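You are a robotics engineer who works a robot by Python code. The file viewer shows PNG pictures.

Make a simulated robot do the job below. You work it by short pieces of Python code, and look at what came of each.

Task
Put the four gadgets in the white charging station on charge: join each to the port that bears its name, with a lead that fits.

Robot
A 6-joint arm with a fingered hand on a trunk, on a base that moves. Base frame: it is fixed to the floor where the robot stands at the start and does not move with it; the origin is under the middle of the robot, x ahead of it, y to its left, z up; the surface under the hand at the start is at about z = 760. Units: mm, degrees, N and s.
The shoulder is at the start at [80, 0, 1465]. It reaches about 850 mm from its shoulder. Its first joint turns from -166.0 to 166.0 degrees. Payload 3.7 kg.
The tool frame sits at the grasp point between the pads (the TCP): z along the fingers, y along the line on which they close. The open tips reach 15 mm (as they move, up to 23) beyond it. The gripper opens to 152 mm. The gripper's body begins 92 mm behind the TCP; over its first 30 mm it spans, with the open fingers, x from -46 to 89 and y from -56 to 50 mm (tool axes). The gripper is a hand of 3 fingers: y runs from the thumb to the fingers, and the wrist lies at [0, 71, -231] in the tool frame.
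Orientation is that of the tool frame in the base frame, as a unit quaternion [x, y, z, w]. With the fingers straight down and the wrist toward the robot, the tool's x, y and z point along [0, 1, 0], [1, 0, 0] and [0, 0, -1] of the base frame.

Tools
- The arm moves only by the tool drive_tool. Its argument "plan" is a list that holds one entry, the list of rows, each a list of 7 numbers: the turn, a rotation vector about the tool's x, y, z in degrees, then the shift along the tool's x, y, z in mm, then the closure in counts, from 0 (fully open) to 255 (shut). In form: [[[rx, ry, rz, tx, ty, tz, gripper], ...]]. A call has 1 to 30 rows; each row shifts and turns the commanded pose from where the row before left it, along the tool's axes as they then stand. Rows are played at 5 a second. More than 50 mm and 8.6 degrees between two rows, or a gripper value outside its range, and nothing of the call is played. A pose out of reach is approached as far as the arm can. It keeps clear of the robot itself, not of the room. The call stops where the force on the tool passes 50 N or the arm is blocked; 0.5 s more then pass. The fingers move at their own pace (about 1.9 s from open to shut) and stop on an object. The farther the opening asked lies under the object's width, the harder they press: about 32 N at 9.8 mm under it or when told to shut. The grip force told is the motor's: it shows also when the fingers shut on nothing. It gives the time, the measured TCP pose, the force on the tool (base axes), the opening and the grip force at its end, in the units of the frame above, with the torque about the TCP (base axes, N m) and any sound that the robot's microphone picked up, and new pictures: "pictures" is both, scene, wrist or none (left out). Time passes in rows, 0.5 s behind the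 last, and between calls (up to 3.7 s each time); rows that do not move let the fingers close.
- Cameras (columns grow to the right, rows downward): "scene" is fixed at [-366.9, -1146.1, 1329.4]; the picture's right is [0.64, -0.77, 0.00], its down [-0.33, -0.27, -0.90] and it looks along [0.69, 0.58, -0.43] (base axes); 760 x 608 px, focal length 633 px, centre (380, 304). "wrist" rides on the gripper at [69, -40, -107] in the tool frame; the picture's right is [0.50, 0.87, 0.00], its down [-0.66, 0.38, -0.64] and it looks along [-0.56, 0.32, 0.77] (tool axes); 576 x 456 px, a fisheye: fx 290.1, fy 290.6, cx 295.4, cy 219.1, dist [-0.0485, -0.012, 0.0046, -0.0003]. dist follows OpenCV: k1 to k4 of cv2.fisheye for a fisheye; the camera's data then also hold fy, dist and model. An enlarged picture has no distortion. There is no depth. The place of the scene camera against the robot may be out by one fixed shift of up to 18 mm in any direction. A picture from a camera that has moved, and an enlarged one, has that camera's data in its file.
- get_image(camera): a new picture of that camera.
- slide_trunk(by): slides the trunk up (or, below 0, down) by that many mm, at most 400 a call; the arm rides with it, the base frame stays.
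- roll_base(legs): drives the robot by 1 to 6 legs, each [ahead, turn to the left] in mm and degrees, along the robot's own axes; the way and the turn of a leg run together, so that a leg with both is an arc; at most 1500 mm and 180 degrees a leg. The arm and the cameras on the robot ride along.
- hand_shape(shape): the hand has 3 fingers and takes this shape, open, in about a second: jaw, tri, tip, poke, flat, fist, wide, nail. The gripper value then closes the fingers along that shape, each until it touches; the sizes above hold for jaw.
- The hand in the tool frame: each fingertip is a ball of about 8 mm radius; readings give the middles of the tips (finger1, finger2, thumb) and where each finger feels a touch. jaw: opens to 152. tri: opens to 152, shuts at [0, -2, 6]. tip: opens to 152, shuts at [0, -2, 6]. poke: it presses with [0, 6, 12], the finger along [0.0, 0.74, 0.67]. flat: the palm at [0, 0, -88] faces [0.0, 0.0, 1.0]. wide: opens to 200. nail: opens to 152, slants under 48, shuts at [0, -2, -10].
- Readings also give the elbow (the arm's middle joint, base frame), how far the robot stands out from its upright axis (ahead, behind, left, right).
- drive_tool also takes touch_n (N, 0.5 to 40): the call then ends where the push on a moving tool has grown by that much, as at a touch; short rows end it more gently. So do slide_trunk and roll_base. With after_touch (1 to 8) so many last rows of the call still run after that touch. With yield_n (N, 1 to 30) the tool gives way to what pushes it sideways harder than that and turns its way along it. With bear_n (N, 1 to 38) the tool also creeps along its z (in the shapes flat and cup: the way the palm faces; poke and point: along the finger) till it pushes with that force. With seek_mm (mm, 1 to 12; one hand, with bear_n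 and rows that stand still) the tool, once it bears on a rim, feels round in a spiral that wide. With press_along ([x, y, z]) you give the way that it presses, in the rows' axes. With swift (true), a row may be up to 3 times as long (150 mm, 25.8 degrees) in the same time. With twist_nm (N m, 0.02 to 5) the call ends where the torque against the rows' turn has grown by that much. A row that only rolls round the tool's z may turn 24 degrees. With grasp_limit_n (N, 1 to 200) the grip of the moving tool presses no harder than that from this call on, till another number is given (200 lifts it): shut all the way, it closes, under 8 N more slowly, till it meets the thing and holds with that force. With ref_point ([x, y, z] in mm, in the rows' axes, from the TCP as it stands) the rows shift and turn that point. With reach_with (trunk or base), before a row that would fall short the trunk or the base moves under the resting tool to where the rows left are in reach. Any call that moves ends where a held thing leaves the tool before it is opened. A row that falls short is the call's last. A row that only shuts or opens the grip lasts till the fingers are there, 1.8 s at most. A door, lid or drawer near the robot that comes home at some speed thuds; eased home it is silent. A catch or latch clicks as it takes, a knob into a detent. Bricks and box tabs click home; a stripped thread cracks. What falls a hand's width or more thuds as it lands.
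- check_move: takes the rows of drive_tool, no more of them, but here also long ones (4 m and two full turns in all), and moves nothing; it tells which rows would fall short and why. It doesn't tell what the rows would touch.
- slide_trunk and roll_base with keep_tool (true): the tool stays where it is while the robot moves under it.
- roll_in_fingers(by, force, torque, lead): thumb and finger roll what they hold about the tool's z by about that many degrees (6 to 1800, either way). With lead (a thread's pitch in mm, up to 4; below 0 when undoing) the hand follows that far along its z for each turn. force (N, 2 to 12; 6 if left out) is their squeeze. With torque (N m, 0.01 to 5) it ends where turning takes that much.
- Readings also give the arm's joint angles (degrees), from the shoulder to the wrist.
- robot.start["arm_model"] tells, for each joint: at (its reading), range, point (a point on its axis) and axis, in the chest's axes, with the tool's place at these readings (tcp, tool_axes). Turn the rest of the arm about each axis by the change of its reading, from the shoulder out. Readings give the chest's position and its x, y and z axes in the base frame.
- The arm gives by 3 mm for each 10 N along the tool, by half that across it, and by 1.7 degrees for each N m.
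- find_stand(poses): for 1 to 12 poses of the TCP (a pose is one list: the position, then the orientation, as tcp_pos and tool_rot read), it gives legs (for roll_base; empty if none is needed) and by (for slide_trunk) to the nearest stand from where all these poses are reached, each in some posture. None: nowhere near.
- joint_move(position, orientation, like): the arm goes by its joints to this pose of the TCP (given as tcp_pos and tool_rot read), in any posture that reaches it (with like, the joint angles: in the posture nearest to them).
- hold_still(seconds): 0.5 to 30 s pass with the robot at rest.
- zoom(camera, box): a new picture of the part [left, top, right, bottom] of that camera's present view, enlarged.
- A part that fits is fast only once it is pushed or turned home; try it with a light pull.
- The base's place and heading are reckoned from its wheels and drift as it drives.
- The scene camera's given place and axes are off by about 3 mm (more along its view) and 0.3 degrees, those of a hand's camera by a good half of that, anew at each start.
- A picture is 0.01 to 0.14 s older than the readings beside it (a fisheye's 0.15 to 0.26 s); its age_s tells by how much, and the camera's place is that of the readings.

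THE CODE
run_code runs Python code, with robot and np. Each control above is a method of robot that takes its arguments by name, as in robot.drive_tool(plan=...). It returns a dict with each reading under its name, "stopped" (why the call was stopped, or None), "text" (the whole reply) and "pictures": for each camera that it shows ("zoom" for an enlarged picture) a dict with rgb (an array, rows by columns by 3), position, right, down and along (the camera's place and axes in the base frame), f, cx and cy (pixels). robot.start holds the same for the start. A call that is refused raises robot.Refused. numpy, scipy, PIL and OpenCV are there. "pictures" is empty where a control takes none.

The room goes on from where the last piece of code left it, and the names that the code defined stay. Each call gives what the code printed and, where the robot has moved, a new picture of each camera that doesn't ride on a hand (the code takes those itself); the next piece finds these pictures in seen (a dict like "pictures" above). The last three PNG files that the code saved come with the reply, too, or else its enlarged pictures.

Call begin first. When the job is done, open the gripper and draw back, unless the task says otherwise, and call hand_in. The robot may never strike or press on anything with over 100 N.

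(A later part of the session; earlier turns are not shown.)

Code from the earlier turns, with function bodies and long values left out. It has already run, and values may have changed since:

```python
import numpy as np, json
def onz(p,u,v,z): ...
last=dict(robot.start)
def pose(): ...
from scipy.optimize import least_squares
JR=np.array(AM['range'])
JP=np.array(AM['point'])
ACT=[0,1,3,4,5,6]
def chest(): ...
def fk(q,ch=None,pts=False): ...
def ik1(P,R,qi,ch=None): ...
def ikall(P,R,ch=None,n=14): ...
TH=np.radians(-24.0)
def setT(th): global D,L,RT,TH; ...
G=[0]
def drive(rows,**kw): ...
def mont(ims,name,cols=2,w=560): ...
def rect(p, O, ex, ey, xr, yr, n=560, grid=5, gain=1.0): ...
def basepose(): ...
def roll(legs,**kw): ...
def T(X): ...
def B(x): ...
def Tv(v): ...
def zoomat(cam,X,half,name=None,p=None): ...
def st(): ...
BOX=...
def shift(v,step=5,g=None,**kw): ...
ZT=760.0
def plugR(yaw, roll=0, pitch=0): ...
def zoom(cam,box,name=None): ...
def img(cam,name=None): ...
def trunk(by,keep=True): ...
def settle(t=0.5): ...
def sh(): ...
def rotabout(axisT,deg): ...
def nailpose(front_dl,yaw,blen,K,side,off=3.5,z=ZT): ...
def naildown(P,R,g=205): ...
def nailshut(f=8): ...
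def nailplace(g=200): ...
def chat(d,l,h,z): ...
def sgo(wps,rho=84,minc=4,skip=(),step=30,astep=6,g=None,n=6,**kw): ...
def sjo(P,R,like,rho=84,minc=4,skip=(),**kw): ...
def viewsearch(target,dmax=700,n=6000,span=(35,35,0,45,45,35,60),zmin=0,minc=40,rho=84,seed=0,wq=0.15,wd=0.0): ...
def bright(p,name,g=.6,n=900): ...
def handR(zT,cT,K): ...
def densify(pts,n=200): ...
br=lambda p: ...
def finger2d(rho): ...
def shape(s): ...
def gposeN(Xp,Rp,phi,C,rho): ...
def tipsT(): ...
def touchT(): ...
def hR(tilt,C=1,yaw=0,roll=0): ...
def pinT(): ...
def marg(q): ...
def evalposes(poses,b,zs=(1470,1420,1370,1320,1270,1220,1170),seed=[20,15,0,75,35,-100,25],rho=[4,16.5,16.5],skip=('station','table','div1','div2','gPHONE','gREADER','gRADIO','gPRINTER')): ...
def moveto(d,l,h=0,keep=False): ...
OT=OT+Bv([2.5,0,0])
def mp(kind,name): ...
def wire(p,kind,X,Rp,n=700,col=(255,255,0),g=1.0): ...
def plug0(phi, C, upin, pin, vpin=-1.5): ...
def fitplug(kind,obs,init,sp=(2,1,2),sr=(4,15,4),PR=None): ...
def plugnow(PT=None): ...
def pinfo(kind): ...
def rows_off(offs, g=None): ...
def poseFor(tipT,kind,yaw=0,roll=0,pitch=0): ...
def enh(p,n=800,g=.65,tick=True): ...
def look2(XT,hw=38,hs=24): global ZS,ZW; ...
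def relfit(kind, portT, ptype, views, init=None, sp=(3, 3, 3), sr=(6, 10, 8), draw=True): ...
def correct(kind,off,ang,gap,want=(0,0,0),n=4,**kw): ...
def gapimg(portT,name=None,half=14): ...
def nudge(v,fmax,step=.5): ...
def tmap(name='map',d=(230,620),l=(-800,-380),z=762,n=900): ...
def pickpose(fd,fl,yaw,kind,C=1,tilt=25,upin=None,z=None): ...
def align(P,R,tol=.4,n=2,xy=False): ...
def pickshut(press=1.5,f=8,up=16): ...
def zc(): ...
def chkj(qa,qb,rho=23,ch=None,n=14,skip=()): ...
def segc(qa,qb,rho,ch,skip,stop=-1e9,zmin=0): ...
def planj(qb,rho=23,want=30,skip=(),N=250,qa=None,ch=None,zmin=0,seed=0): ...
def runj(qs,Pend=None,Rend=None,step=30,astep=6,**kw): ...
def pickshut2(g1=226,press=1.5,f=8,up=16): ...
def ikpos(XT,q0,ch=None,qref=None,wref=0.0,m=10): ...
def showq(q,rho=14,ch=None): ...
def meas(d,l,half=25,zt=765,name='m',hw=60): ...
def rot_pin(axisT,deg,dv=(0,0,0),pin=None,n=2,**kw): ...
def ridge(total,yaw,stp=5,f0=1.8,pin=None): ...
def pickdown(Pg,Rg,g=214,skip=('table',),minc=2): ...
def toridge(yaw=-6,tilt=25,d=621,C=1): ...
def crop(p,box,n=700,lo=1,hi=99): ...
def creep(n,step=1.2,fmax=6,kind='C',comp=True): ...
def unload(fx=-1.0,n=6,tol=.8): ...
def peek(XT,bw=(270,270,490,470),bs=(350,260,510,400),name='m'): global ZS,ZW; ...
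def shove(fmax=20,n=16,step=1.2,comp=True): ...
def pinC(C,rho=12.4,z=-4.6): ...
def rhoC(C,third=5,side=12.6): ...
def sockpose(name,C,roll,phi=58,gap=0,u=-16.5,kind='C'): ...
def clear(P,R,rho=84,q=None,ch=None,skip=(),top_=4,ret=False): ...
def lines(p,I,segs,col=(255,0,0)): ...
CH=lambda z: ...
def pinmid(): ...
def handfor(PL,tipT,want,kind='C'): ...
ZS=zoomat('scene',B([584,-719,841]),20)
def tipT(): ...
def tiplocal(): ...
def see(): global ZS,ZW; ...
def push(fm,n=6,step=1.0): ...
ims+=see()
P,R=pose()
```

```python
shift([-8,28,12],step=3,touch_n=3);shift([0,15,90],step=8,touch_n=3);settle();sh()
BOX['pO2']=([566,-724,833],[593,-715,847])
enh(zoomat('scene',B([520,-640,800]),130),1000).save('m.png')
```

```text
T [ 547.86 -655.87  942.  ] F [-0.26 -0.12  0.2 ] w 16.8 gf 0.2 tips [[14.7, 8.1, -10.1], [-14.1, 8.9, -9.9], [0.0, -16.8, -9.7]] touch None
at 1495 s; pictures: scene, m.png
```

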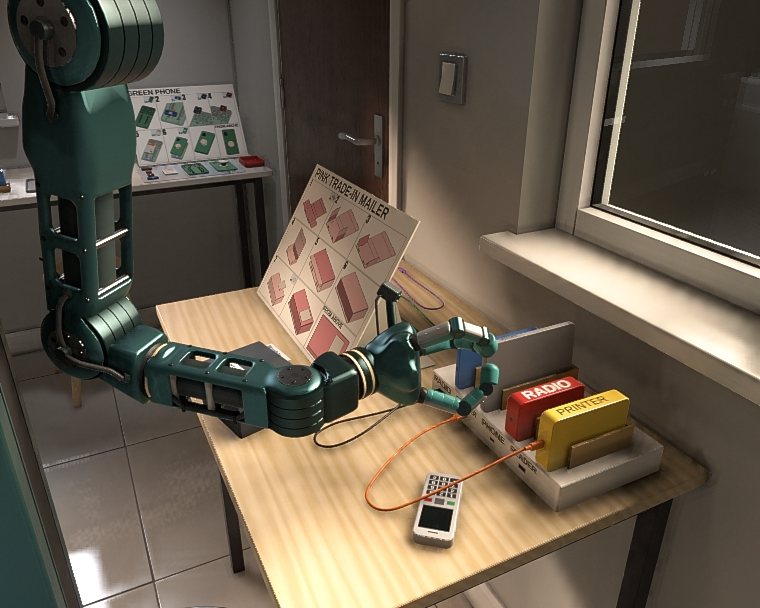

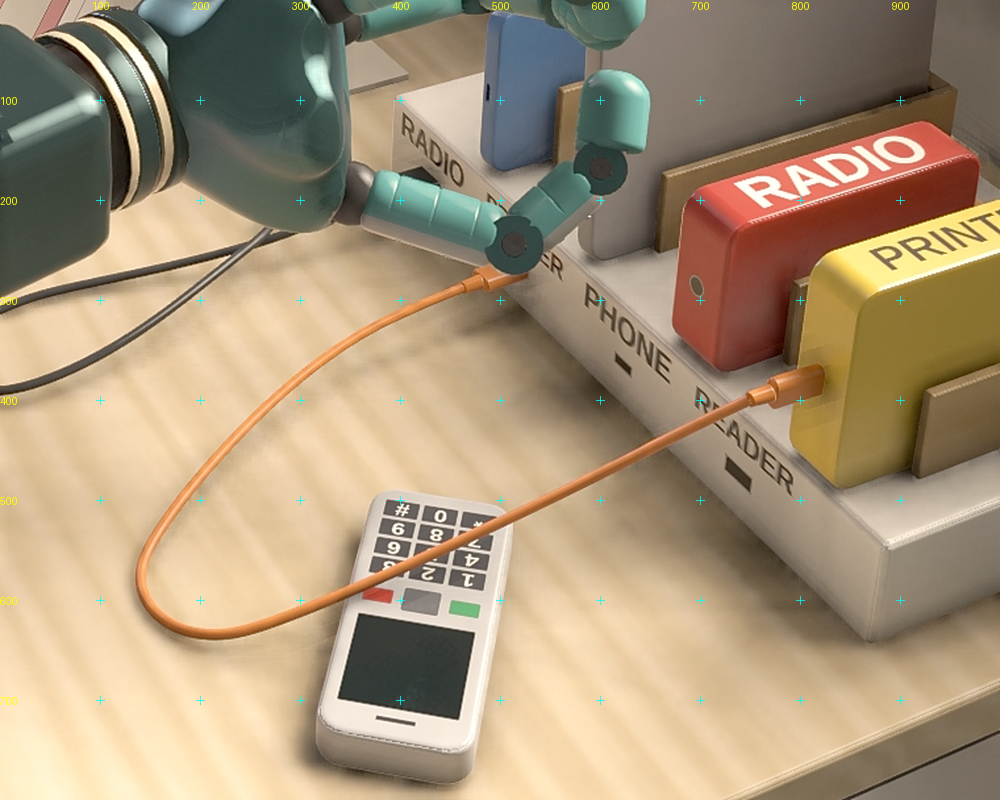

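```python
print(JR,[np.linalg.norm(JP[b]-JP[a]) for a,b in ((1,3),(3,5))],robot.start['arm_model'].keys())
enh(zoomat('scene',B([730,-200,765]),60),1000).save('m.png')
```

```text
[[-164.  164.]
 [ -66.  124.]
 [   0.    0.]
 [   2.  147.]
 [-164.  164.]
 [-115.   55.]
 [-172.  172.]] [np.float64(343.09061485269456), np.float64(264.1069101708624)] dict_keys(['at', 'range', 'point', 'axis', 'slides', 'tcp', 'tool_axes'])
at 1495 s; pictures: m.png
```

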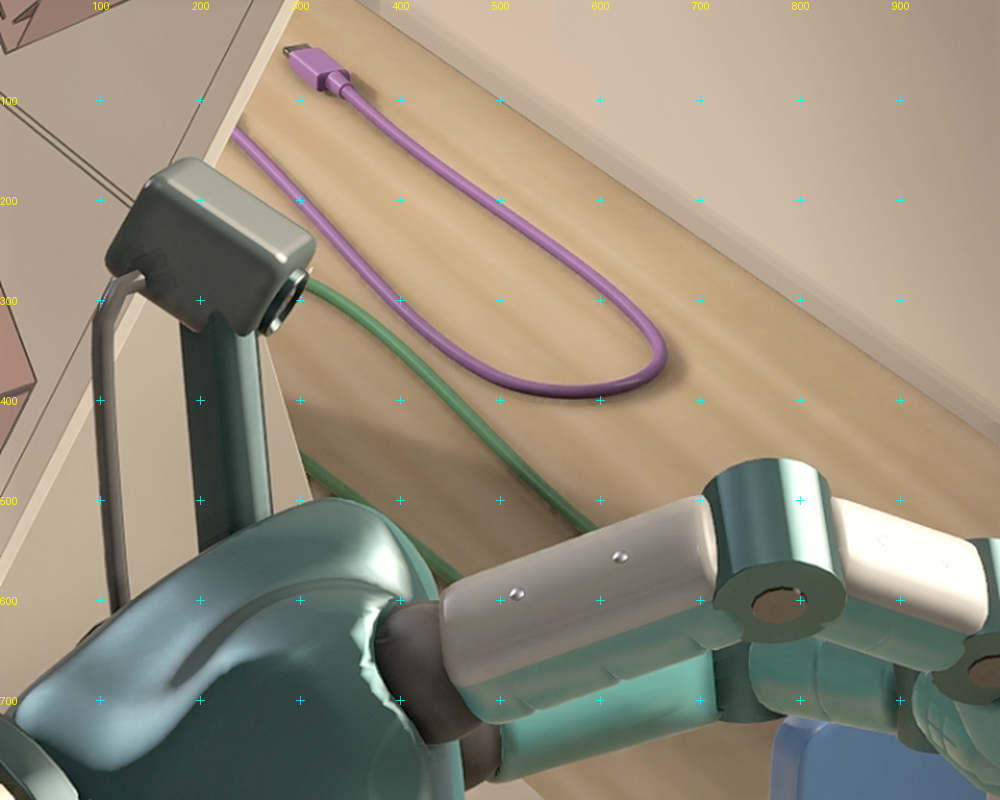

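```python
print({k:last[k] for k in last if 'out' in k or 'stand' in k})
q,e=ikpos([430,-500,1250],np.array(last['joint angles']),CH(1500),qref=[0,10,0,135,55,-105,40],wref=np.array([0,.02,.02,.08,.08,.3]),m=4);showq(q,17,CH(1500))
trunk(200,keep=False);st()
S=img('scene');enh(zoom('scene',[0,230,330,494]),1000).save('m.png')
for n,uv in {'stool1':(77,406),'stool2':(163,381),'leg':(238,572),'door':(300,330)}.items(): print(n,T(onz(S,*uv,0)))
```

```text
{'stands out': [466.0, 268.0, 304.0, 304.0]}
[ 73. -47.   0. 143. 106. -95.  37.] T [ 430. -500. 1250.] z [ 0.98 -0.19 -0.1 ] c1 [-0.12 -0.88  0.46] [(277.4, 'sign', 'f2.0.1.0')]
trunk None 1479.5
T [ 547.79 -656.45 1119.9 ] zdir [ 0.87 -0.47  0.12] ydir [-0.49 -0.87  0.11] F [-0.66  0.25 -0.3 ] w 16.8 gf 0.1 q [45.0, -18.1, 0.0, 105.9, 93.1, -55.9, -12.8]
stool1 [  24.81 1035.      0.  ]
stool2 [ 335.   1064.78    0.  ]
leg [336.82  31.72   0.  ]
door [ 961.28 1219.3     0.  ]
at 1498 s; pictures: scene, m.png
```

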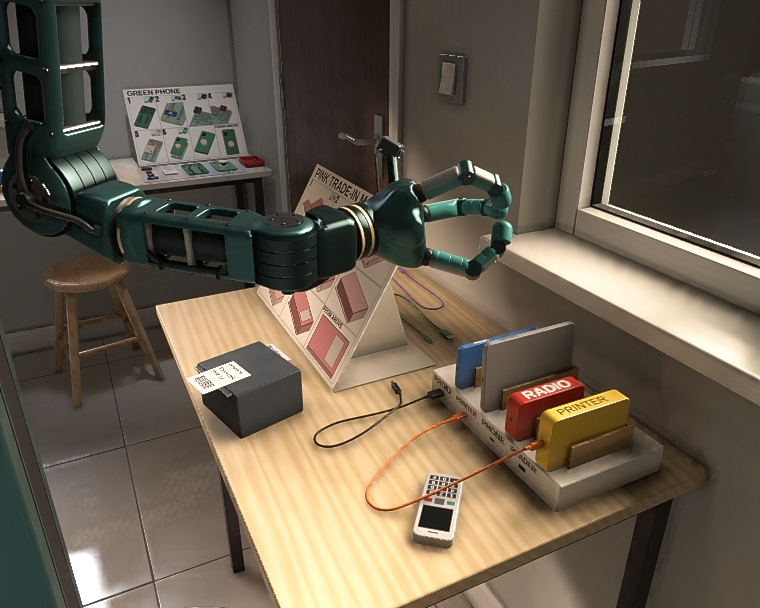

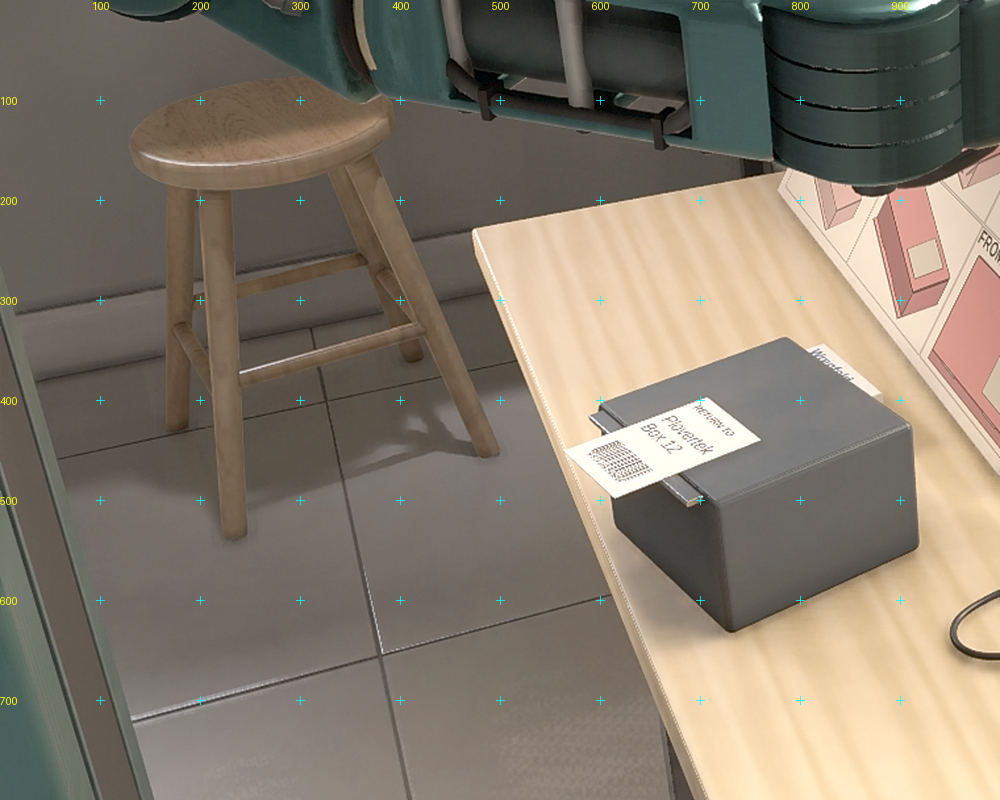

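```python
import time;t0=time.time()
res_=[]
for name,X,kind in (('gA',[710,-310+17,762.5],'A'),('gC',[670,-308+12,762.5],'C')):
  for C in (1,2,3):
    for rev in (0,1):
      for tilt in (-25,-12,0,12,25):
        for rl in (0,12,-12):
          Rp=plugR(-90+180*rev,rl);P_,R_=gposeN(B(X),Rp,tilt,C,13)
          if Tv(R_[:,2])[1]<-.3: continue
          for z in (1300,1400):
            for qi in ([20,20,0,60,0,-60,0],[20,20,0,60,0,-60,120],[20,20,0,60,0,-60,-120]):
              q,e=ik1(P_,R_,np.array(qi,float),CH(z))
              if e<1: res_.append((clear(P_,R_,21,q,CH(z),skip=('table',))[0],name,C,rev,tilt,rl,z,q.round(0)));break
res_.sort(key=lambda r:-r[0][0])
for nm in('gA','gC'):
    for r in [r for r in res_ if r[1]==nm][:12]: print(r)
print(time.time()-t0)
```

```text
((4.4, 'sign', 'fore'), 'gA', 1, 0, -25, 12, 1300, array([ -6.,  26.,   0.,  54.,  60., -38., 125.]))
((4.0, 'sign', 'fore'), 'gA', 1, 0, -25, 0, 1300, array([ -6.,  35.,   0.,  42.,  54., -43., 135.]))
((-14.7, 'sign', 'fore'), 'gA', 3, 1, 12, -12, 1300, array([ -8.,  41.,   0.,  35.,  55., -67.,  74.]))
((-34.6, 'sign', 'fore'), 'gA', 1, 0, -12, 0, 1300, array([-11.,  35.,   0.,  48.,  30., -44., 151.]))
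((-39.8, 'sign', 'fore'), 'gA', 1, 0, -12, 12, 1300, array([-12.,  26.,   0.,  61.,  32., -37., 146.]))
((-44.3, 'sign', 'fore'), 'gA', 1, 0, 12, 0, 1300, array([-22.,  42.,   0.,  38.,  -5., -45., 171.]))
((-44.3, 'sign', 'fore'), 'gA', 2, 1, 12, 0, 1300, array([ -20.,   41.,    0.,   41.,  -25.,  -55., -116.]))
((-45.1, 'sign', 'fore'), 'gA', 2, 1, 0, 0, 1300, array([ -25.,   53.,    0.,   13.,  -43.,  -50., -101.]))
((-45.5, 'sign', 'fore'), 'gA', 1, 0, 0, 0, 1300, array([-16.,  37.,   0.,  47.,  12., -46., 161.]))
((-46.8, 'sign', 'fore'), 'gA', 2, 1, 25, 0, 1300, array([ -15.,   36.,    0.,   48.,   -8.,  -51., -124.]))
((-47.6, 'sign', 'fore'), 'gA', 2, 1, 12, -12, 1300, array([ -22.,   30.,    0.,   58.,  -33.,  -51., -110.]))
((-47.8, 'sign', 'fore'), 'gA', 3, 1, 0, -12, 1300, array([-14.,  40.,   0.,  40.,  40., -65.,  87.]))
((-5.4, 'gusset', 'f2.1.0.3'), 'gC', 1, 0, -25, -12, 1300, array([ -5.,  34.,   0.,  46.,  45., -54., 150.]))
((-14.3, 'gusset2', 'f2.1.1.0'), 'gC', 1, 0, -25, 0, 1300, array([ -6.,  25.,   0.,  61.,  47., -49., 144.]))
((-18.3, 'gusset', 'f2.1.0.7'), 'gC', 3, 1, 12, 0, 1300, array([ -8.,  41.,   0.,  35.,  54., -75.,  84.]))
((-20.5, 'gusset', 'f2.1.0.7'), 'gC', 1, 0, -25, 12, 1300, array([ -7.,  18.,   0.,  68.,  54., -41., 132.]))
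((-22.9, 'gusset2', 'palm'), 'gC', 3, 1, 25, -12, 1300, array([ -3.,  31.,   0.,  46.,  67., -77.,  69.]))
((-24.1, 'gusset2', 'palm'), 'gC', 3, 1, 12, -12, 1300, array([ -9.,  29.,   0.,  57.,  52., -73.,  83.]))
((-26.2, 'sign', 'fore'), 'gC', 2, 0, -12, 12, 1300, array([-10.,  49.,   0.,  22.,  33., -92.,  28.]))
((-32.1, 'sign', 'fore'), 'gC', 1, 0, -12, -12, 1300, array([-11.,  36.,   0.,  49.,  28., -56., 158.]))
((-34.2, 'sign', 'fore'), 'gC', 2, 0, 0, 12, 1300, array([-15.,  50.,   0.,  23.,  24., -91.,  40.]))
((-34.5, 'sign', 'fore'), 'gC', 1, 1, 25, -12, 1300, array([-13.,  48.,   0.,  25.,   7., -95., -25.]))
((-37.2, 'sign', 'fore'), 'gC', 1, 0, -12, 0, 1300, array([-12.,  25.,   0.,  65.,  27., -51., 156.]))
((-43.1, 'sign', 'fore'), 'gC', 3, 0, 0, 12, 1300, array([-29.,  44.,   0.,  33., -40., -90., -52.]))
38.678345680236816
at 1498 s; pictures: none, as the robot has not moved
```

```python
ch=chest()
for q in ([0,-20,0,135,0,-100,0],[0,-30,0,140,0,-90,0],[0,-40,0,140,0,-80,0],[0,-10,0,140,0,-110,0],[0,0,0,140,0,-110,0],[0,10,0,135,55,-105,40],[0,-30,0,140,0,-90,90]):
    q=np.array(q,float);P,R,J=fk(q,ch,pts=True);print(q,'tip',T(P).round(),'z',Tv(R[:,2]),'elbow',T(J[2]).round(),'wrist',T(J[4]).round(),'cam',T(P+R@[69,-40,-107]).round(),clear(P,R,17,q)[0])
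print(T(J[0]),T(J[1]),np.degrees(TH),OT)
```

```text
[   0.  -20.    0.  135.    0. -100.    0.] tip [ 496. -475. 1036.] z [ 0.82  0.01 -0.57] elbow [  95. -478. 1147.] wrist [ 347. -476. 1226.] cam [ 384. -407. 1064.] (114.3, 'sign', 'f1.0.1.0')
[  0. -30.   0. 140.   0. -90.   0.] tip [ 461. -475. 1047.] z [ 0.87  0.01 -0.5 ] elbow [  39. -479. 1167.] wrist [ 297. -476. 1223.] cam [ 348. -407. 1065.] (147.7, 'sign', 'f1.0.1.0')
[  0. -40.   0. 140.   0. -80.   0.] tip [ 415. -475. 1030.] z [ 0.87  0.01 -0.5 ] elbow [ -13. -479. 1196.] wrist [ 250. -477. 1207.] cam [ 302. -407. 1049.] (159.7, 'disp', 'f3.1.1.0')
[   0.  -10.    0.  140.    0. -110.    0.] tip [ 542. -474. 1102.] z [ 0.87  0.01 -0.5 ] elbow [ 154. -478. 1137.] wrist [ 377. -476. 1279.] cam [ 428. -406. 1121.] (121.8, 'sign', 'f1.0.0.7')
[   0.    0.    0.  140.    0. -110.    0.] tip [ 602. -474. 1171.] z [ 0.94  0.01 -0.34] elbow [ 214. -477. 1138.] wrist [ 409. -475. 1316.] cam [ 487. -406. 1170.] (138.8, 'sign', 'f3.1.0.3')
[   0.   10.    0.  135.   55. -105.   40.] tip [ 607. -317. 1249.] z [ 0.84  0.48 -0.25] elbow [ 273. -477. 1150.] wrist [ 452. -475. 1344.] cam [ 490. -303. 1311.] (195.3, 'sign', 'f2.1.1.0')
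[  0. -30.   0. 140.   0. -90.  90.] tip [ 374. -570. 1014.] z [ 0.27 -0.64 -0.72] elbow [  39. -479. 1167.] wrist [ 297. -476. 1223.] cam [ 418. -470. 1091.] (173.9, 'disp', 'f3.1.1.0')
[ 179.19 -477.4  1577.8 ] [ 179.17 -477.41 1479.6 ] -24.000000000000004 [-24.43 -14.3    0.  ]
at 1498 s; pictures: none, as the robot has not moved
```

```python
QD=np.array([0,-22,0,138,0,-98,0.])
qs,c=planj(QD,17,60)
runj(qs);st()
roll([[-230,0]]);print(last['stands out'])
W=img('wrist');enh(W,900).save('m.png')
```

```text
plan clear 85.1 [array([  0., -22.,   0., 138.,   0., -98.,   0.])] [array([ 492.47, -474.71, 1051.13])]
T [ 491.43 -474.54 1049.3 ] zdir [ 0.85  0.   -0.53] ydir [0.53 0.01 0.85] F [0.09 0.04 0.  ] w 16.8 gf 0.0 q [-0.2, -22.0, 0.0, 137.9, -0.4, -97.9, 0.1]
roll None [-134.63 -480.61    0.3 ]
[407.0, 268.0, 304.0, 304.0]
at 1505 s; pictures: scene, m.png
```

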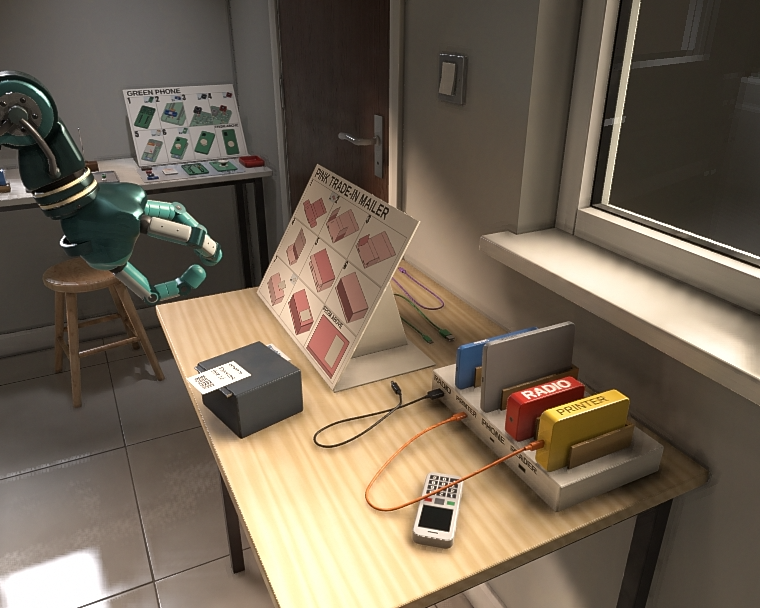

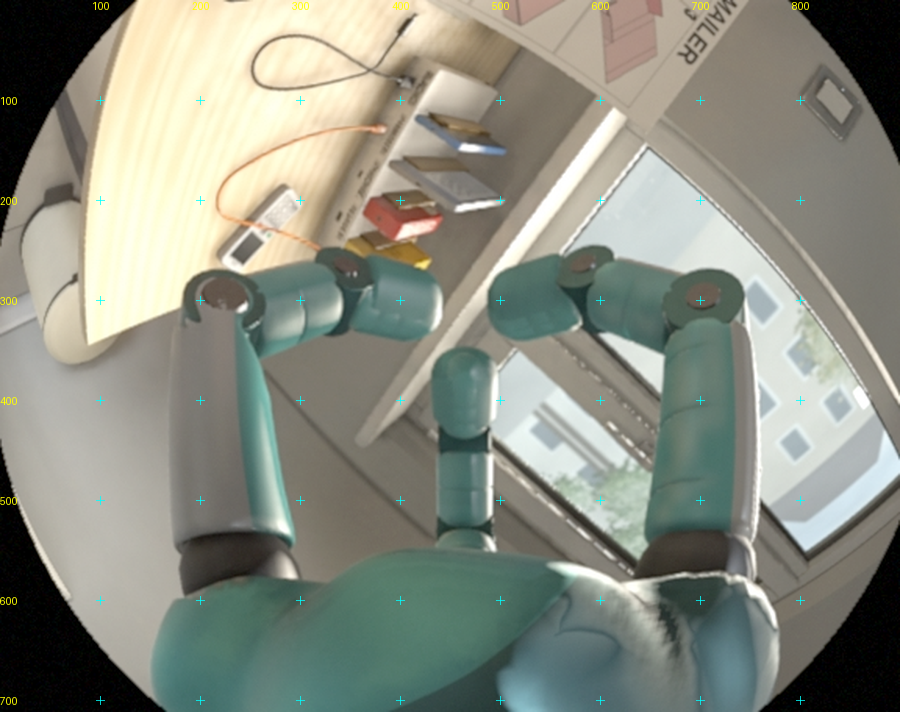

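```python
qv=np.array([-25,-10,0,95,0,-110,0.]);showq(qv,17)
for q in ([-25,-15,0,100,0,-110,0],[-25,-20,0,100,0,-110,60],[-25,-10,0,100,0,-112,-60],[-25,-10,0,100,0,-112,0]):
    P,R=fk(np.array(q,float));print(q,T(P).round(),'camdir',Tv(R@np.array([-.56,.32,.77])),clear(P,R,17,np.array(q,float))[0])
```

```text
[ -25.  -10.    0.   95.    0. -110.    0.] T [ 149. -385.  839.] z [ 0.23  0.11 -0.97] c1 [0.07 0.99 0.13] [(48.4, 'label', 'f2.0.1.0')]
[-25, -15, 0, 100, 0, -110, 0] [ 122. -398.  842.] camdir [ 0.7  -0.29 -0.66] (74.6, 'label', 'f2.0.1.0')
[-25, -20, 0, 100, 0, -110, 60] [  69. -513.  851.] camdir [ 0.13 -0.96 -0.28] (117.2, 'label', 'f1.1.1.0')
[-25, -10, 0, 100, 0, -112, -60] [  89. -323.  879.] camdir [ 0.43  0.6  -0.68] (96.9, 'label', 'f2.1.1.0')
[-25, -10, 0, 100, 0, -112, 0] [ 164. -378.  861.] camdir [ 0.73 -0.27 -0.63] (51.5, 'label', 'f2.0.1.0')
at 1505 s; pictures: none, as the robot has not moved
```

```python
CAMP=np.array([69,-40,-107.]);CAMA=np.array([-.56,.32,.77]);CAMA/=np.linalg.norm(CAMA);CAMU=np.array([.66,-.38,.64])
def lookq(camT,tgtT,ch=None,qref=None,m=8,up=-.25):
    # camera at camT; the target lies a little above the picture's middle (the fingers hide the lower half)
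    a=CAMA+CAMU*-up;a/=np.linalg.norm(a);C_=B(camT);v=B(tgtT)-C_;v/=np.linalg.norm(v)
    qref=np.array(last['joint angles']) if qref is None else np.array(qref,float)
    lo,hi=JR[ACT,0]+m,JR[ACT,1]-m
    def f(x):
        q=np.zeros(7);q[ACT]=x;p,r=fk(q,ch);return np.r_[(p+r@CAMP-C_)*.3,(r@a-v)*100,(x-qref[ACT])*.05]
    s=least_squares(f,np.clip(qref[ACT],lo+.01,hi-.01),bounds=(lo,hi));q=np.zeros(7);q[ACT]=s.x
    p,r=fk(q,ch);print(q.round(),'cam',T(p+r@CAMP).round(),'aim err',np.degrees(np.arccos(np.clip(r@a@v,-1,1))).round(),'tip',T(p).round(),clear(p,r,17,q,ch)[0]);return q
qv=lookq([130,-620,1000],[-40,-690,237])
qv2=lookq([130,-620,1000],[-40,-690,237],qref=[30,0,0,100,0,-100,-90])
```

```text
[  78.  -18.    0.  106.   40. -107.   45.] cam [ 130. -620. 1000.] aim err 0.0 tip [  78. -630.  878.] (189.7, 'table', 'f3.0.1.0')
[   1.    4.    0.   67.  -59. -102. -102.] cam [ 130. -620. 1000.] aim err 0.0 tip [ 122. -619.  867.] (107.6, 'table', 'f2.1.1.0')
at 1505 s; pictures: none, as the robot has not moved
```

```python
qs,c=planj(qv,17,60);runj(qs);settle()
W=img('wrist');WM=W;enh(W,900).save('zw.png')
I=rect(W,B([0,0,238]),-L,D,(200,1000),(-450,350),n=900,grid=100);I.save('m.png');print(basepose())
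```

```text
plan clear 171.1 [array([  78.,  -18.,    0.,  106.,   40., -107.,   45.])] [array([  77.7 , -629.95,  877.68])]
(np.float64(-134.62951149563384), np.float64(-480.6092143270326), np.float64(0.30000000000000426))
at 1515 s; pictures: scene, zw.png, m.png
```

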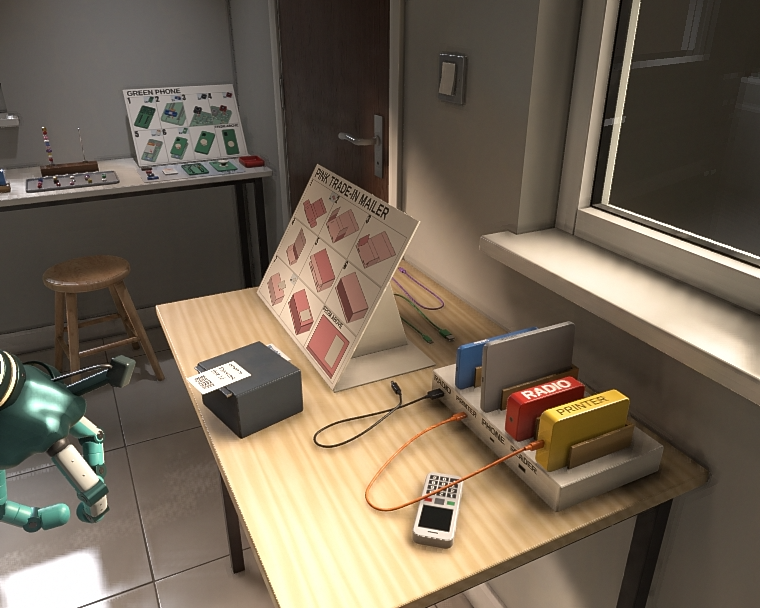

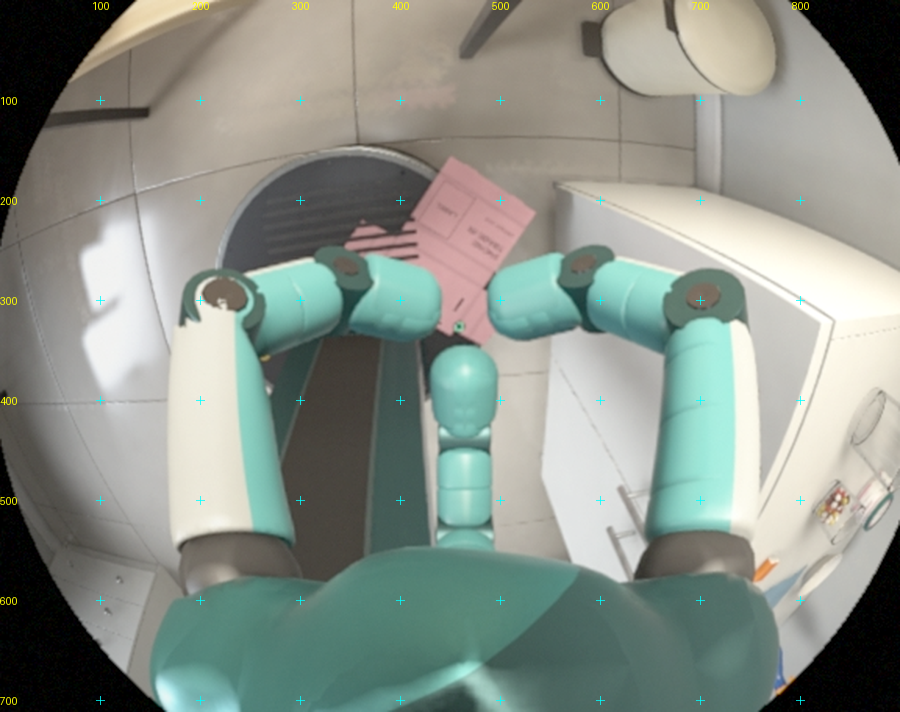

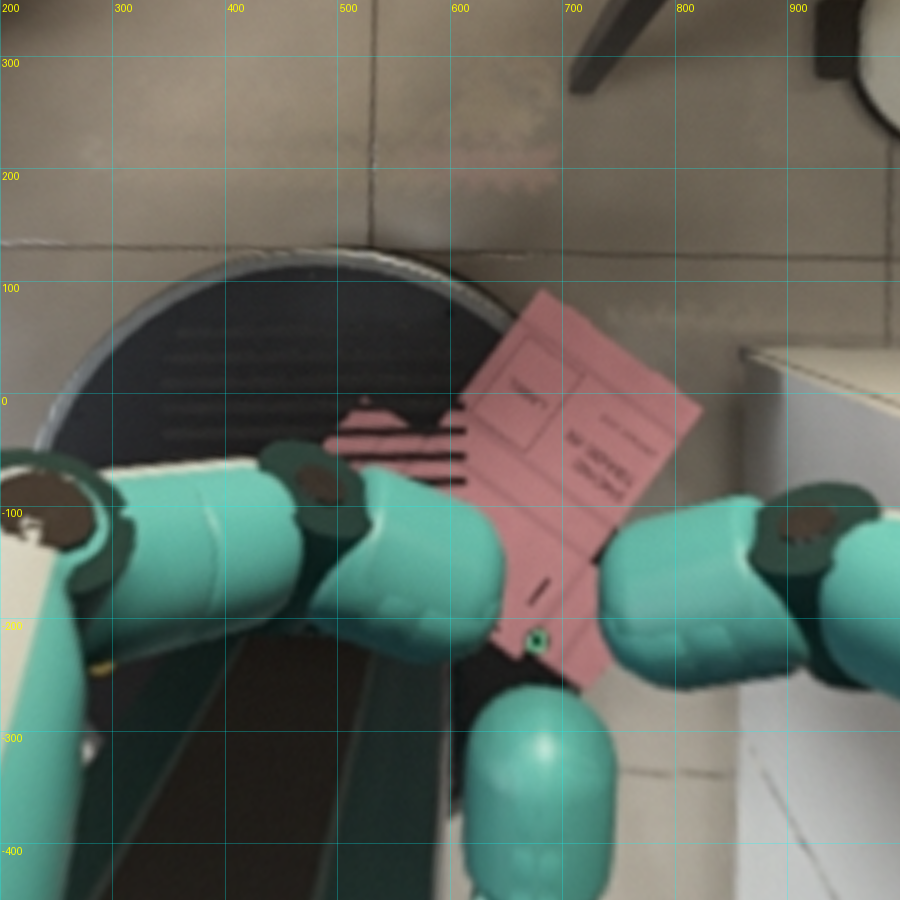

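```python
def tryst(P_,R_,st_,zs=(1350,1450,1550,1650),rho=21,skip=('table',)):
    out=[]
    for z in zs:
        ch=chat(*st_,z)
        for q in ikall(P_,R_,ch,n=6): out.append((clear(P_,R_,rho,q,ch,skip=skip+('wall','sill','gusset','foot'))[0],z,q.round(0),round(marg(q))))
    out.sort(key=lambda r:-min(r[0][0],30)-min(r[3],15));return out[:2]
for nm,(P_,R_) in {'gA':pickpose(710,-310,-90,'A',1,25,-17),'gA@-120':pickpose(710,-120,-90,'A',1,25,-17),'p':pickpose(740,5,90,'C',1,20,-12.4),'p2':pickpose(740,5,90,'C',2,20,-12.4)}.items():
    print(nm,clear(P_,R_,21,skip=('table',))[:2])
    for st_ in ((200,-330,0),(260,-330,0),(500,330,-110),(480,380,-120)):
        print('  ',st_,tryst(P_,R_,st_))
```

```text
gA [(6.6, 'sill', 'cam'), (15.7, 'gusset', 'f2.1.1.0')]
   (200, -330, 0) [((-47.8, 'sign', 'fore'), 1350, array([-14.,  15.,   0.,  74., -12., -56., 160.]), 12)]
   (260, -330, 0) [((-50.3, 'sign', 'fore'), 1350, array([-17.,   4.,   0.,  88., -13., -60., 162.]), 10), ((-43.7, 'sign', 'fore'), 1450, array([-17.,  10.,   0.,  57., 161.,  36.,  -9.]), 3)]
   (500, 330, -110) []
   (480, 380, -120) []
gA@-120 [(15.7, 'gusset', 'f2.1.1.0'), (15.8, 'wall', 'cam')]
   (200, -330, 0) [((-51.7, 'sign', 'fore'), 1350, array([ -37.,   34.,    0.,   41.,  -28.,  -51., -167.]), 5)]
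   (260, -330, 0) [((-45.1, 'sign', 'fore'), 1350, array([ -43.,   22.,    0.,   62.,  -27.,  -62., -167.]), 5)]
   (500, 330, -110) [((-7.1, 'sign', 'fore'), 1450, array([130., -58.,   0.,  48., -71., -29., -24.]), 8), ((-33.9, 'sign', 'fore'), 1450, array([-50.,  16.,   0.,  48.,  37., -50.,  62.]), 46)]
   (480, 380, -120) [((-44.6, 'sign', 'fore'), 1350, array([-60.,  21.,   0.,  63.,  30., -67.,  75.]), 48)]
p [(-7.6, 'wall', 'neck'), (32.1, 'gusset2', 'cam')]
   (200, -330, 0) []
   (260, -330, 0) []
   (500, 330, -110) []
   (480, 380, -120) []
p2 [(13.7, 'wall', 'f3.1.1.0'), (44.2, 'foot', 'f1.1.1.0')]
   (200, -330, 0) []
   (260, -330, 0) [((-54.0, 'sign', 'fore'), 1350, array([-40.,  28.,   0.,  54., -27., -59., -94.]), 52)]
   (500, 330, -110) [((-12.9, 'sign', 'fore'), 1450, array([-54.,  19.,   0.,  43.,  37., -46., 139.]), 33), ((-12.9, 'sign', 'fore'), 1450, array([ -54.,   19.,    0.,   43., -143.,   46.,  -41.]), 9)]
   (480, 380, -120) [((-32.2, 'sign', 'fore'), 1350, array([-64.,  24.,   0.,  59.,  29., -64., 152.]), 20)]
at 1515 s; pictures: none, as the robot has not moved
```

```python
I=rect(WM,B([0,0,0]),-L,D,(-1500,1200),(-1500,1200),n=1000,grid=250);I.save('m.png')
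```

```text
at 1515 s; pictures: m.png
```

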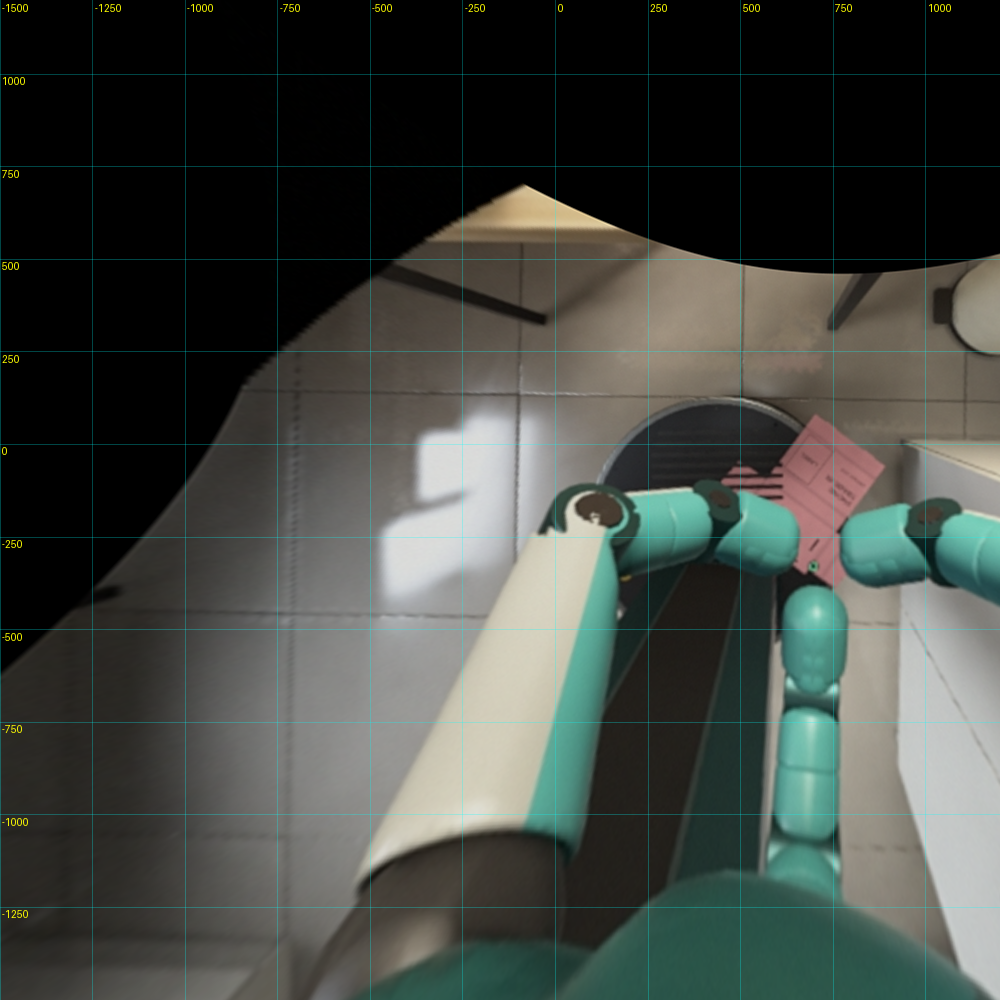

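```python
qs,c=planj(QD,17,60);runj(qs)
roll([[0,90-basepose()[2]]]);roll([[950,0]])
qv=lookq([150,560,1150],[600,330,300],qref=[60,0,0,100,0,-90,0])
```

```text
plan clear 170.3 [array([  0., -22.,   0., 138.,   0., -98.,   0.])] [array([ 259.45, -478.63, 1051.33])]
roll None [-129.98 -482.7    90.9 ]
roll None [-148.78  463.56   89.6 ]
[ 121.   -9.    0.  122.   53. -107.   41.] cam [ 150.  560. 1149.] aim err 0.0 tip [ 194.  512. 1033.] (474.7, 'table', 'f2.1.1.0')
at 1533 s; pictures: scene
```

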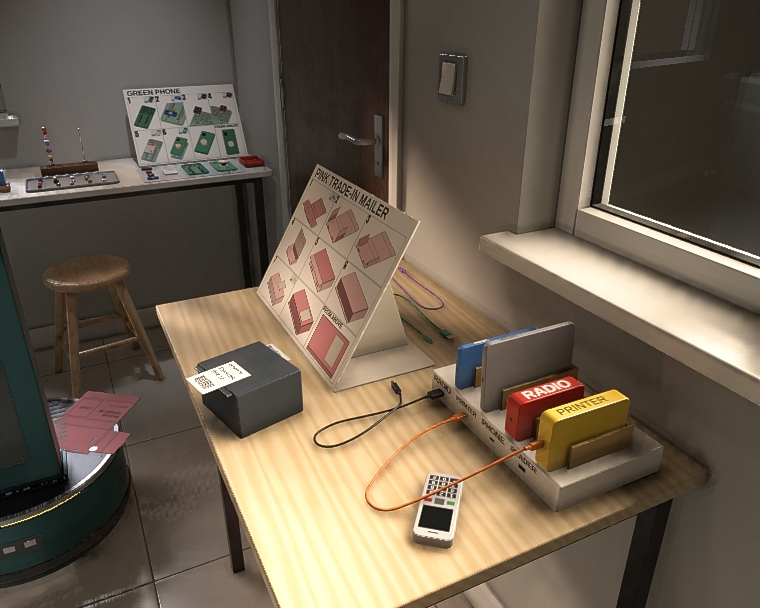

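```python
qs,c=planj(qv,17,60);runj(qs);settle()
W=img('wrist');W1=W;enh(W,1000).save('zw.png')
I=rect(W,B([0,0,0]),-L,D,(-1200,400),(-200,1400),n=900,grid=100);I.save('m.png');print(basepose())
enh(zoom('scene',[0,370,200,530]),900).save('zs.png')
```

```text
plan clear 474.7 [array([ 121.,   -9.,    0.,  122.,   53., -107.,   41.])] [array([ 193.57,  511.75, 1032.94])]
(np.float64(-148.87357389294627), np.float64(463.52160112515963), np.float64(89.7))
at 1540 s; pictures: scene, zw.png, m.png, zs.png
```

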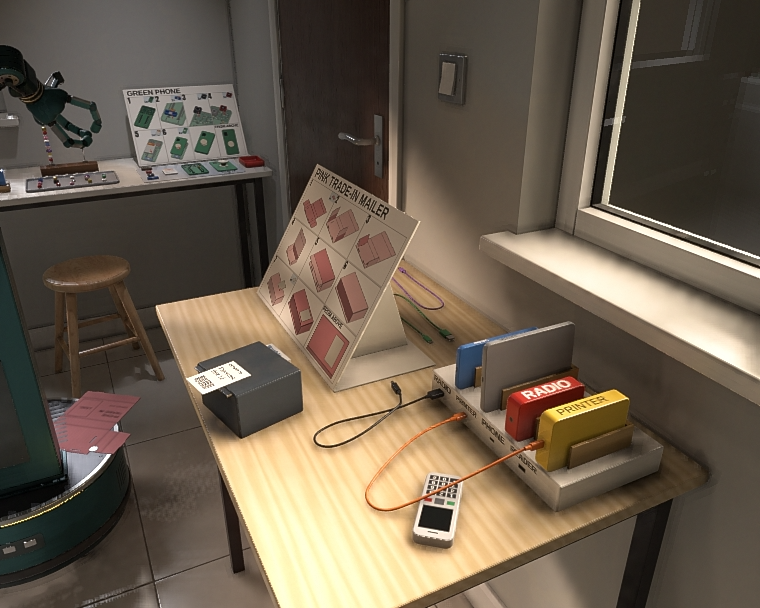

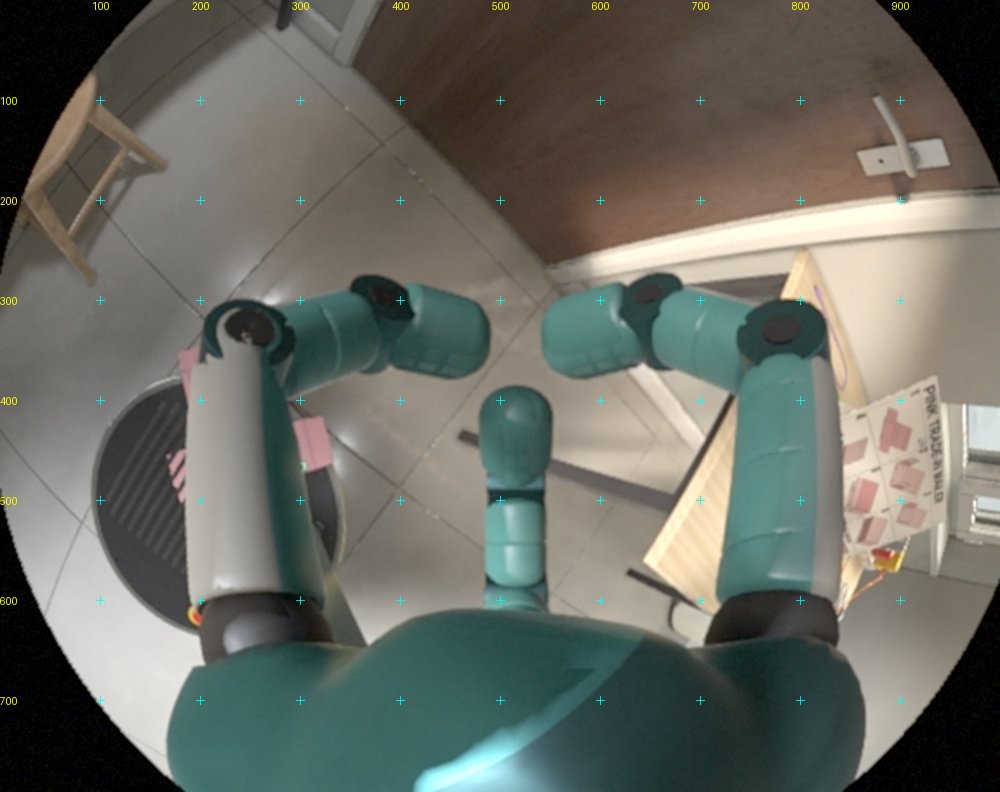

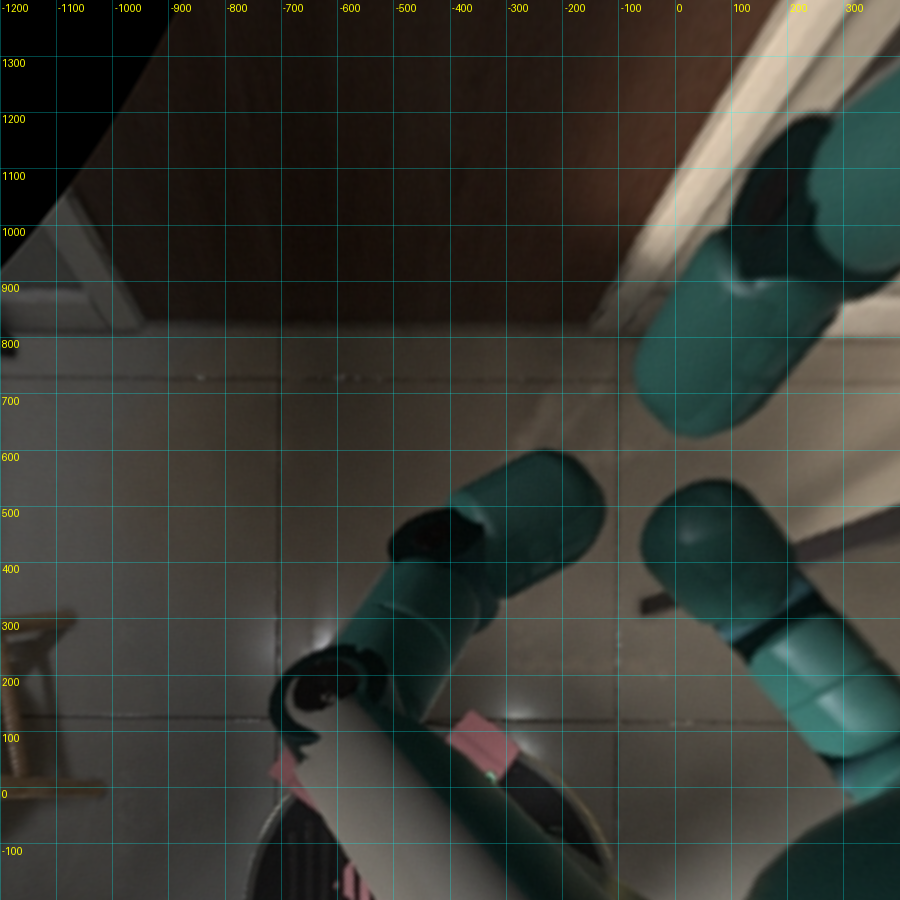

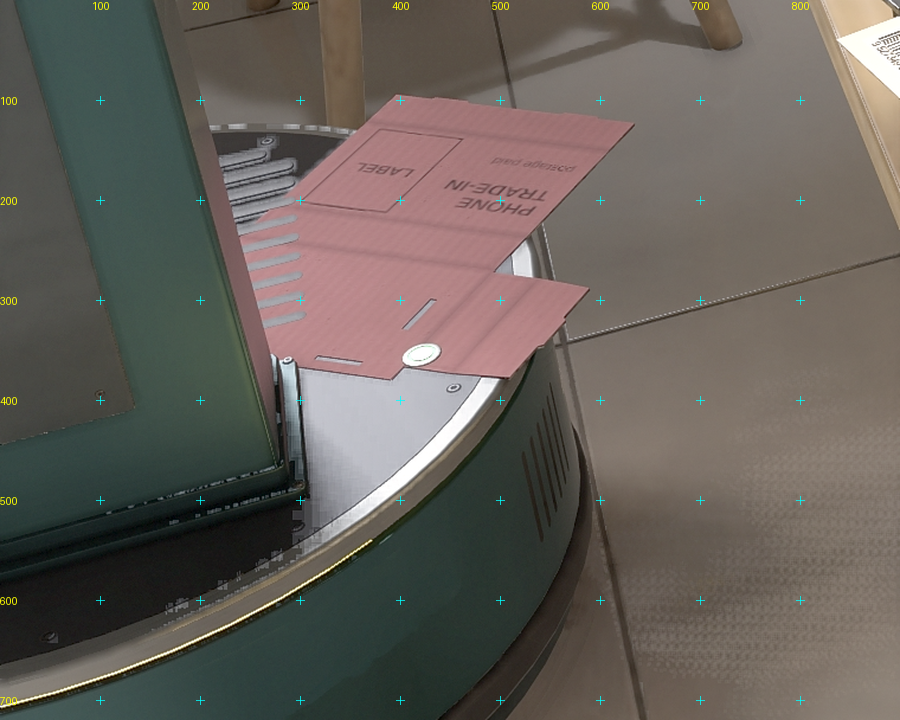

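```python
BOX['door']=([815,100,0],[900,1000,2100]);BOX['handle']=([755,200,990],[820,380,1110])
for nm,X,yw in (('p',[748,-42],-90),('g',[712,-135],-90)):
  for C in (1,2,3):
    for tilt in (20,30):
      P_,R_=gposeN(B([*X,ZT+2.5]),plugR(yw),tilt,C,10)
      print(nm,C,tilt,clear(P_,R_,19,skip=('table',))[:2])
      for st_ in ((455,330,-112),(495,310,-110)): print('    ',st_,tryst(P_,R_,st_,zs=(1300,1400,1500),rho=19)[:1])
```

```text
p 1 20 [(-22.2, 'wall', 'cam'), (51.5, 'foot', 'f2.1.1.0')]
     (455, 330, -112) [((-7.8, 'sign', 'fore'), 1300, array([-67.,  12.,   0.,  89.,  25., -78.,  99.]), 37)]
     (495, 310, -110) [((20.0, 'sign', 'fore'), 1500, array([117., -43.,   0.,  24., -82., -26.,   3.]), 22)]
p 1 30 [(-22.2, 'wall', 'cam'), (48.4, 'foot', 'f2.1.1.0')]
     (455, 330, -112) [((14.8, 'sign', 'fore'), 1300, array([-72.,   7.,   0.,  93.,  17., -70.,  99.]), 45)]
     (495, 310, -110) [((22.3, 'sign', 'fore'), 1500, array([112., -43.,   0.,  32., -44., -25., -36.]), 23)]
p 2 20 [(-15.6, 'wall', 'neck'), (51.5, 'foot', 'f3.1.1.0')]
     (455, 330, -112) []
     (495, 310, -110) [((36.6, 'door', 'fore'), 1400, array([105., -65.,   0.,  45., 159., -52.,  19.]), 1)]
p 2 30 [(-15.6, 'wall', 'neck'), (32.2, 'door', 'neck')]
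     (455, 330, -112) []
     (495, 310, -110) [((8.2, 'door', 'fore'), 1400, array([100., -65.,   0.,  50., 149., -47.,  36.]), 1)]
p 3 20 [(6.5, 'wall', 'f2.1.1.0'), (33.4, 'door', 'neck')]
     (455, 330, -112) [((19.0, 'door', 'fore'), 1300, array([ -86.,   10.,    0.,   83.,  -56.,  -70., -107.]), 45)]
     (495, 310, -110) [((19.0, 'door', 'fore'), 1300, array([ -84.,    2.,    0.,   94.,  -55.,  -71., -109.]), 44)]
p 3 30 [(6.5, 'wall', 'f2.1.1.0'), (29.0, 'door', 'neck')]
     (455, 330, -112) [((19.0, 'door', 'fore'), 1400, array([-90.,  18.,   0.,  43., -82., -62., -66.]), 41)]
     (495, 310, -110) [((18.9, 'door', 'fore'), 1300, array([-89.,   0.,   0.,  90., -69., -71., -98.]), 44)]
g 1 20 [(13.8, 'wall', 'cam'), (18.5, 'gusset', 'f2.1.1.0')]
     (455, 330, -112) [((-9.0, 'sign', 'fore'), 1400, array([125., -65.,   0.,  44., -95., -29.,   7.]), 1)]
     (495, 310, -110) [((-48.3, 'sign', 'fore'), 1400, array([-49.,  17.,   0.,  60.,  34., -65.,  71.]), 50)]
g 1 30 [(13.8, 'wall', 'cam'), (18.5, 'gusset', 'f2.1.1.0')]
     (455, 330, -112) [((-7.7, 'sign', 'fore'), 1400, array([122., -66.,   0.,  53., -60., -27., -31.]), 0)]
     (495, 310, -110) [((-34.9, 'sign', 'fore'), 1300, array([-52.,   8.,   0.,  92.,  25., -77.,  82.]), 38)]
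g 2 20 [(18.5, 'gusset', 'f3.1.1.0'), (20.4, 'wall', 'neck')]
     (455, 330, -112) []
     (495, 310, -110) []
g 2 30 [(18.5, 'gusset', 'f3.1.1.0'), (18.7, 'foot', 'f3.1.1.0')]
     (455, 330, -112) []
     (495, 310, -110) [((30.3, 'gusset2', 'f3.1.1.0'), 1400, array([114., -60.,   0.,  35., 145., -53.,  24.]), 6)]
g 3 20 [(8.8, 'gusset2', 'cam'), (15.0, 'gusset3', 'cam')]
     (455, 330, -112) [((8.8, 'gusset2', 'cam'), 1300, array([ -71.,   14.,    0.,   78.,  -51.,  -56., -116.]), 56)]
     (495, 310, -110) [((8.8, 'gusset2', 'cam'), 1300, array([ -67.,    6.,    0.,   89.,  -49.,  -57., -120.]), 52)]
g 3 30 [(8.5, 'gusset2', 'cam'), (15.0, 'gusset3', 'cam')]
     (455, 330, -112) [((8.5, 'gusset2', 'cam'), 1300, array([ -74.,   11.,    0.,   76.,  -67.,  -54., -102.]), 61)]
     (495, 310, -110) [((8.5, 'gusset2', 'cam'), 1300, array([ -71.,    3.,    0.,   87.,  -65.,  -53., -105.]), 60)]
at 1540 s; pictures: none, as the robot has not moved
```

```python
roll([[70,0]]);roll([[0,-basepose()[2]]]);roll([[470-basepose()[0],0]]);roll([[0,-90-basepose()[2]]])
print(last['stands out']);st()
W=img('wrist');enh(W,900).save('zw.png')
```

```text
roll None [-145.28  533.64   89.5 ]
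roll None [-149.21  536.06   -1.  ]
roll None [463.81 525.7   -1.8 ]
roll None [465.4  527.28 -92.1 ]
[268.0, 268.0, 304.0, 370.0]
T [ 120.53  487.58 1032.4 ] zdir [-0.71 -0.08 -0.7 ] ydir [-0.27  0.95  0.16] F [ 0.25 -0.32 -0.8 ] w 16.8 gf 0.1 q [121.2, -9.5, 0.0, 121.9, 53.6, -107.2, 40.3]
at 1554 s; pictures: scene, zw.png
```

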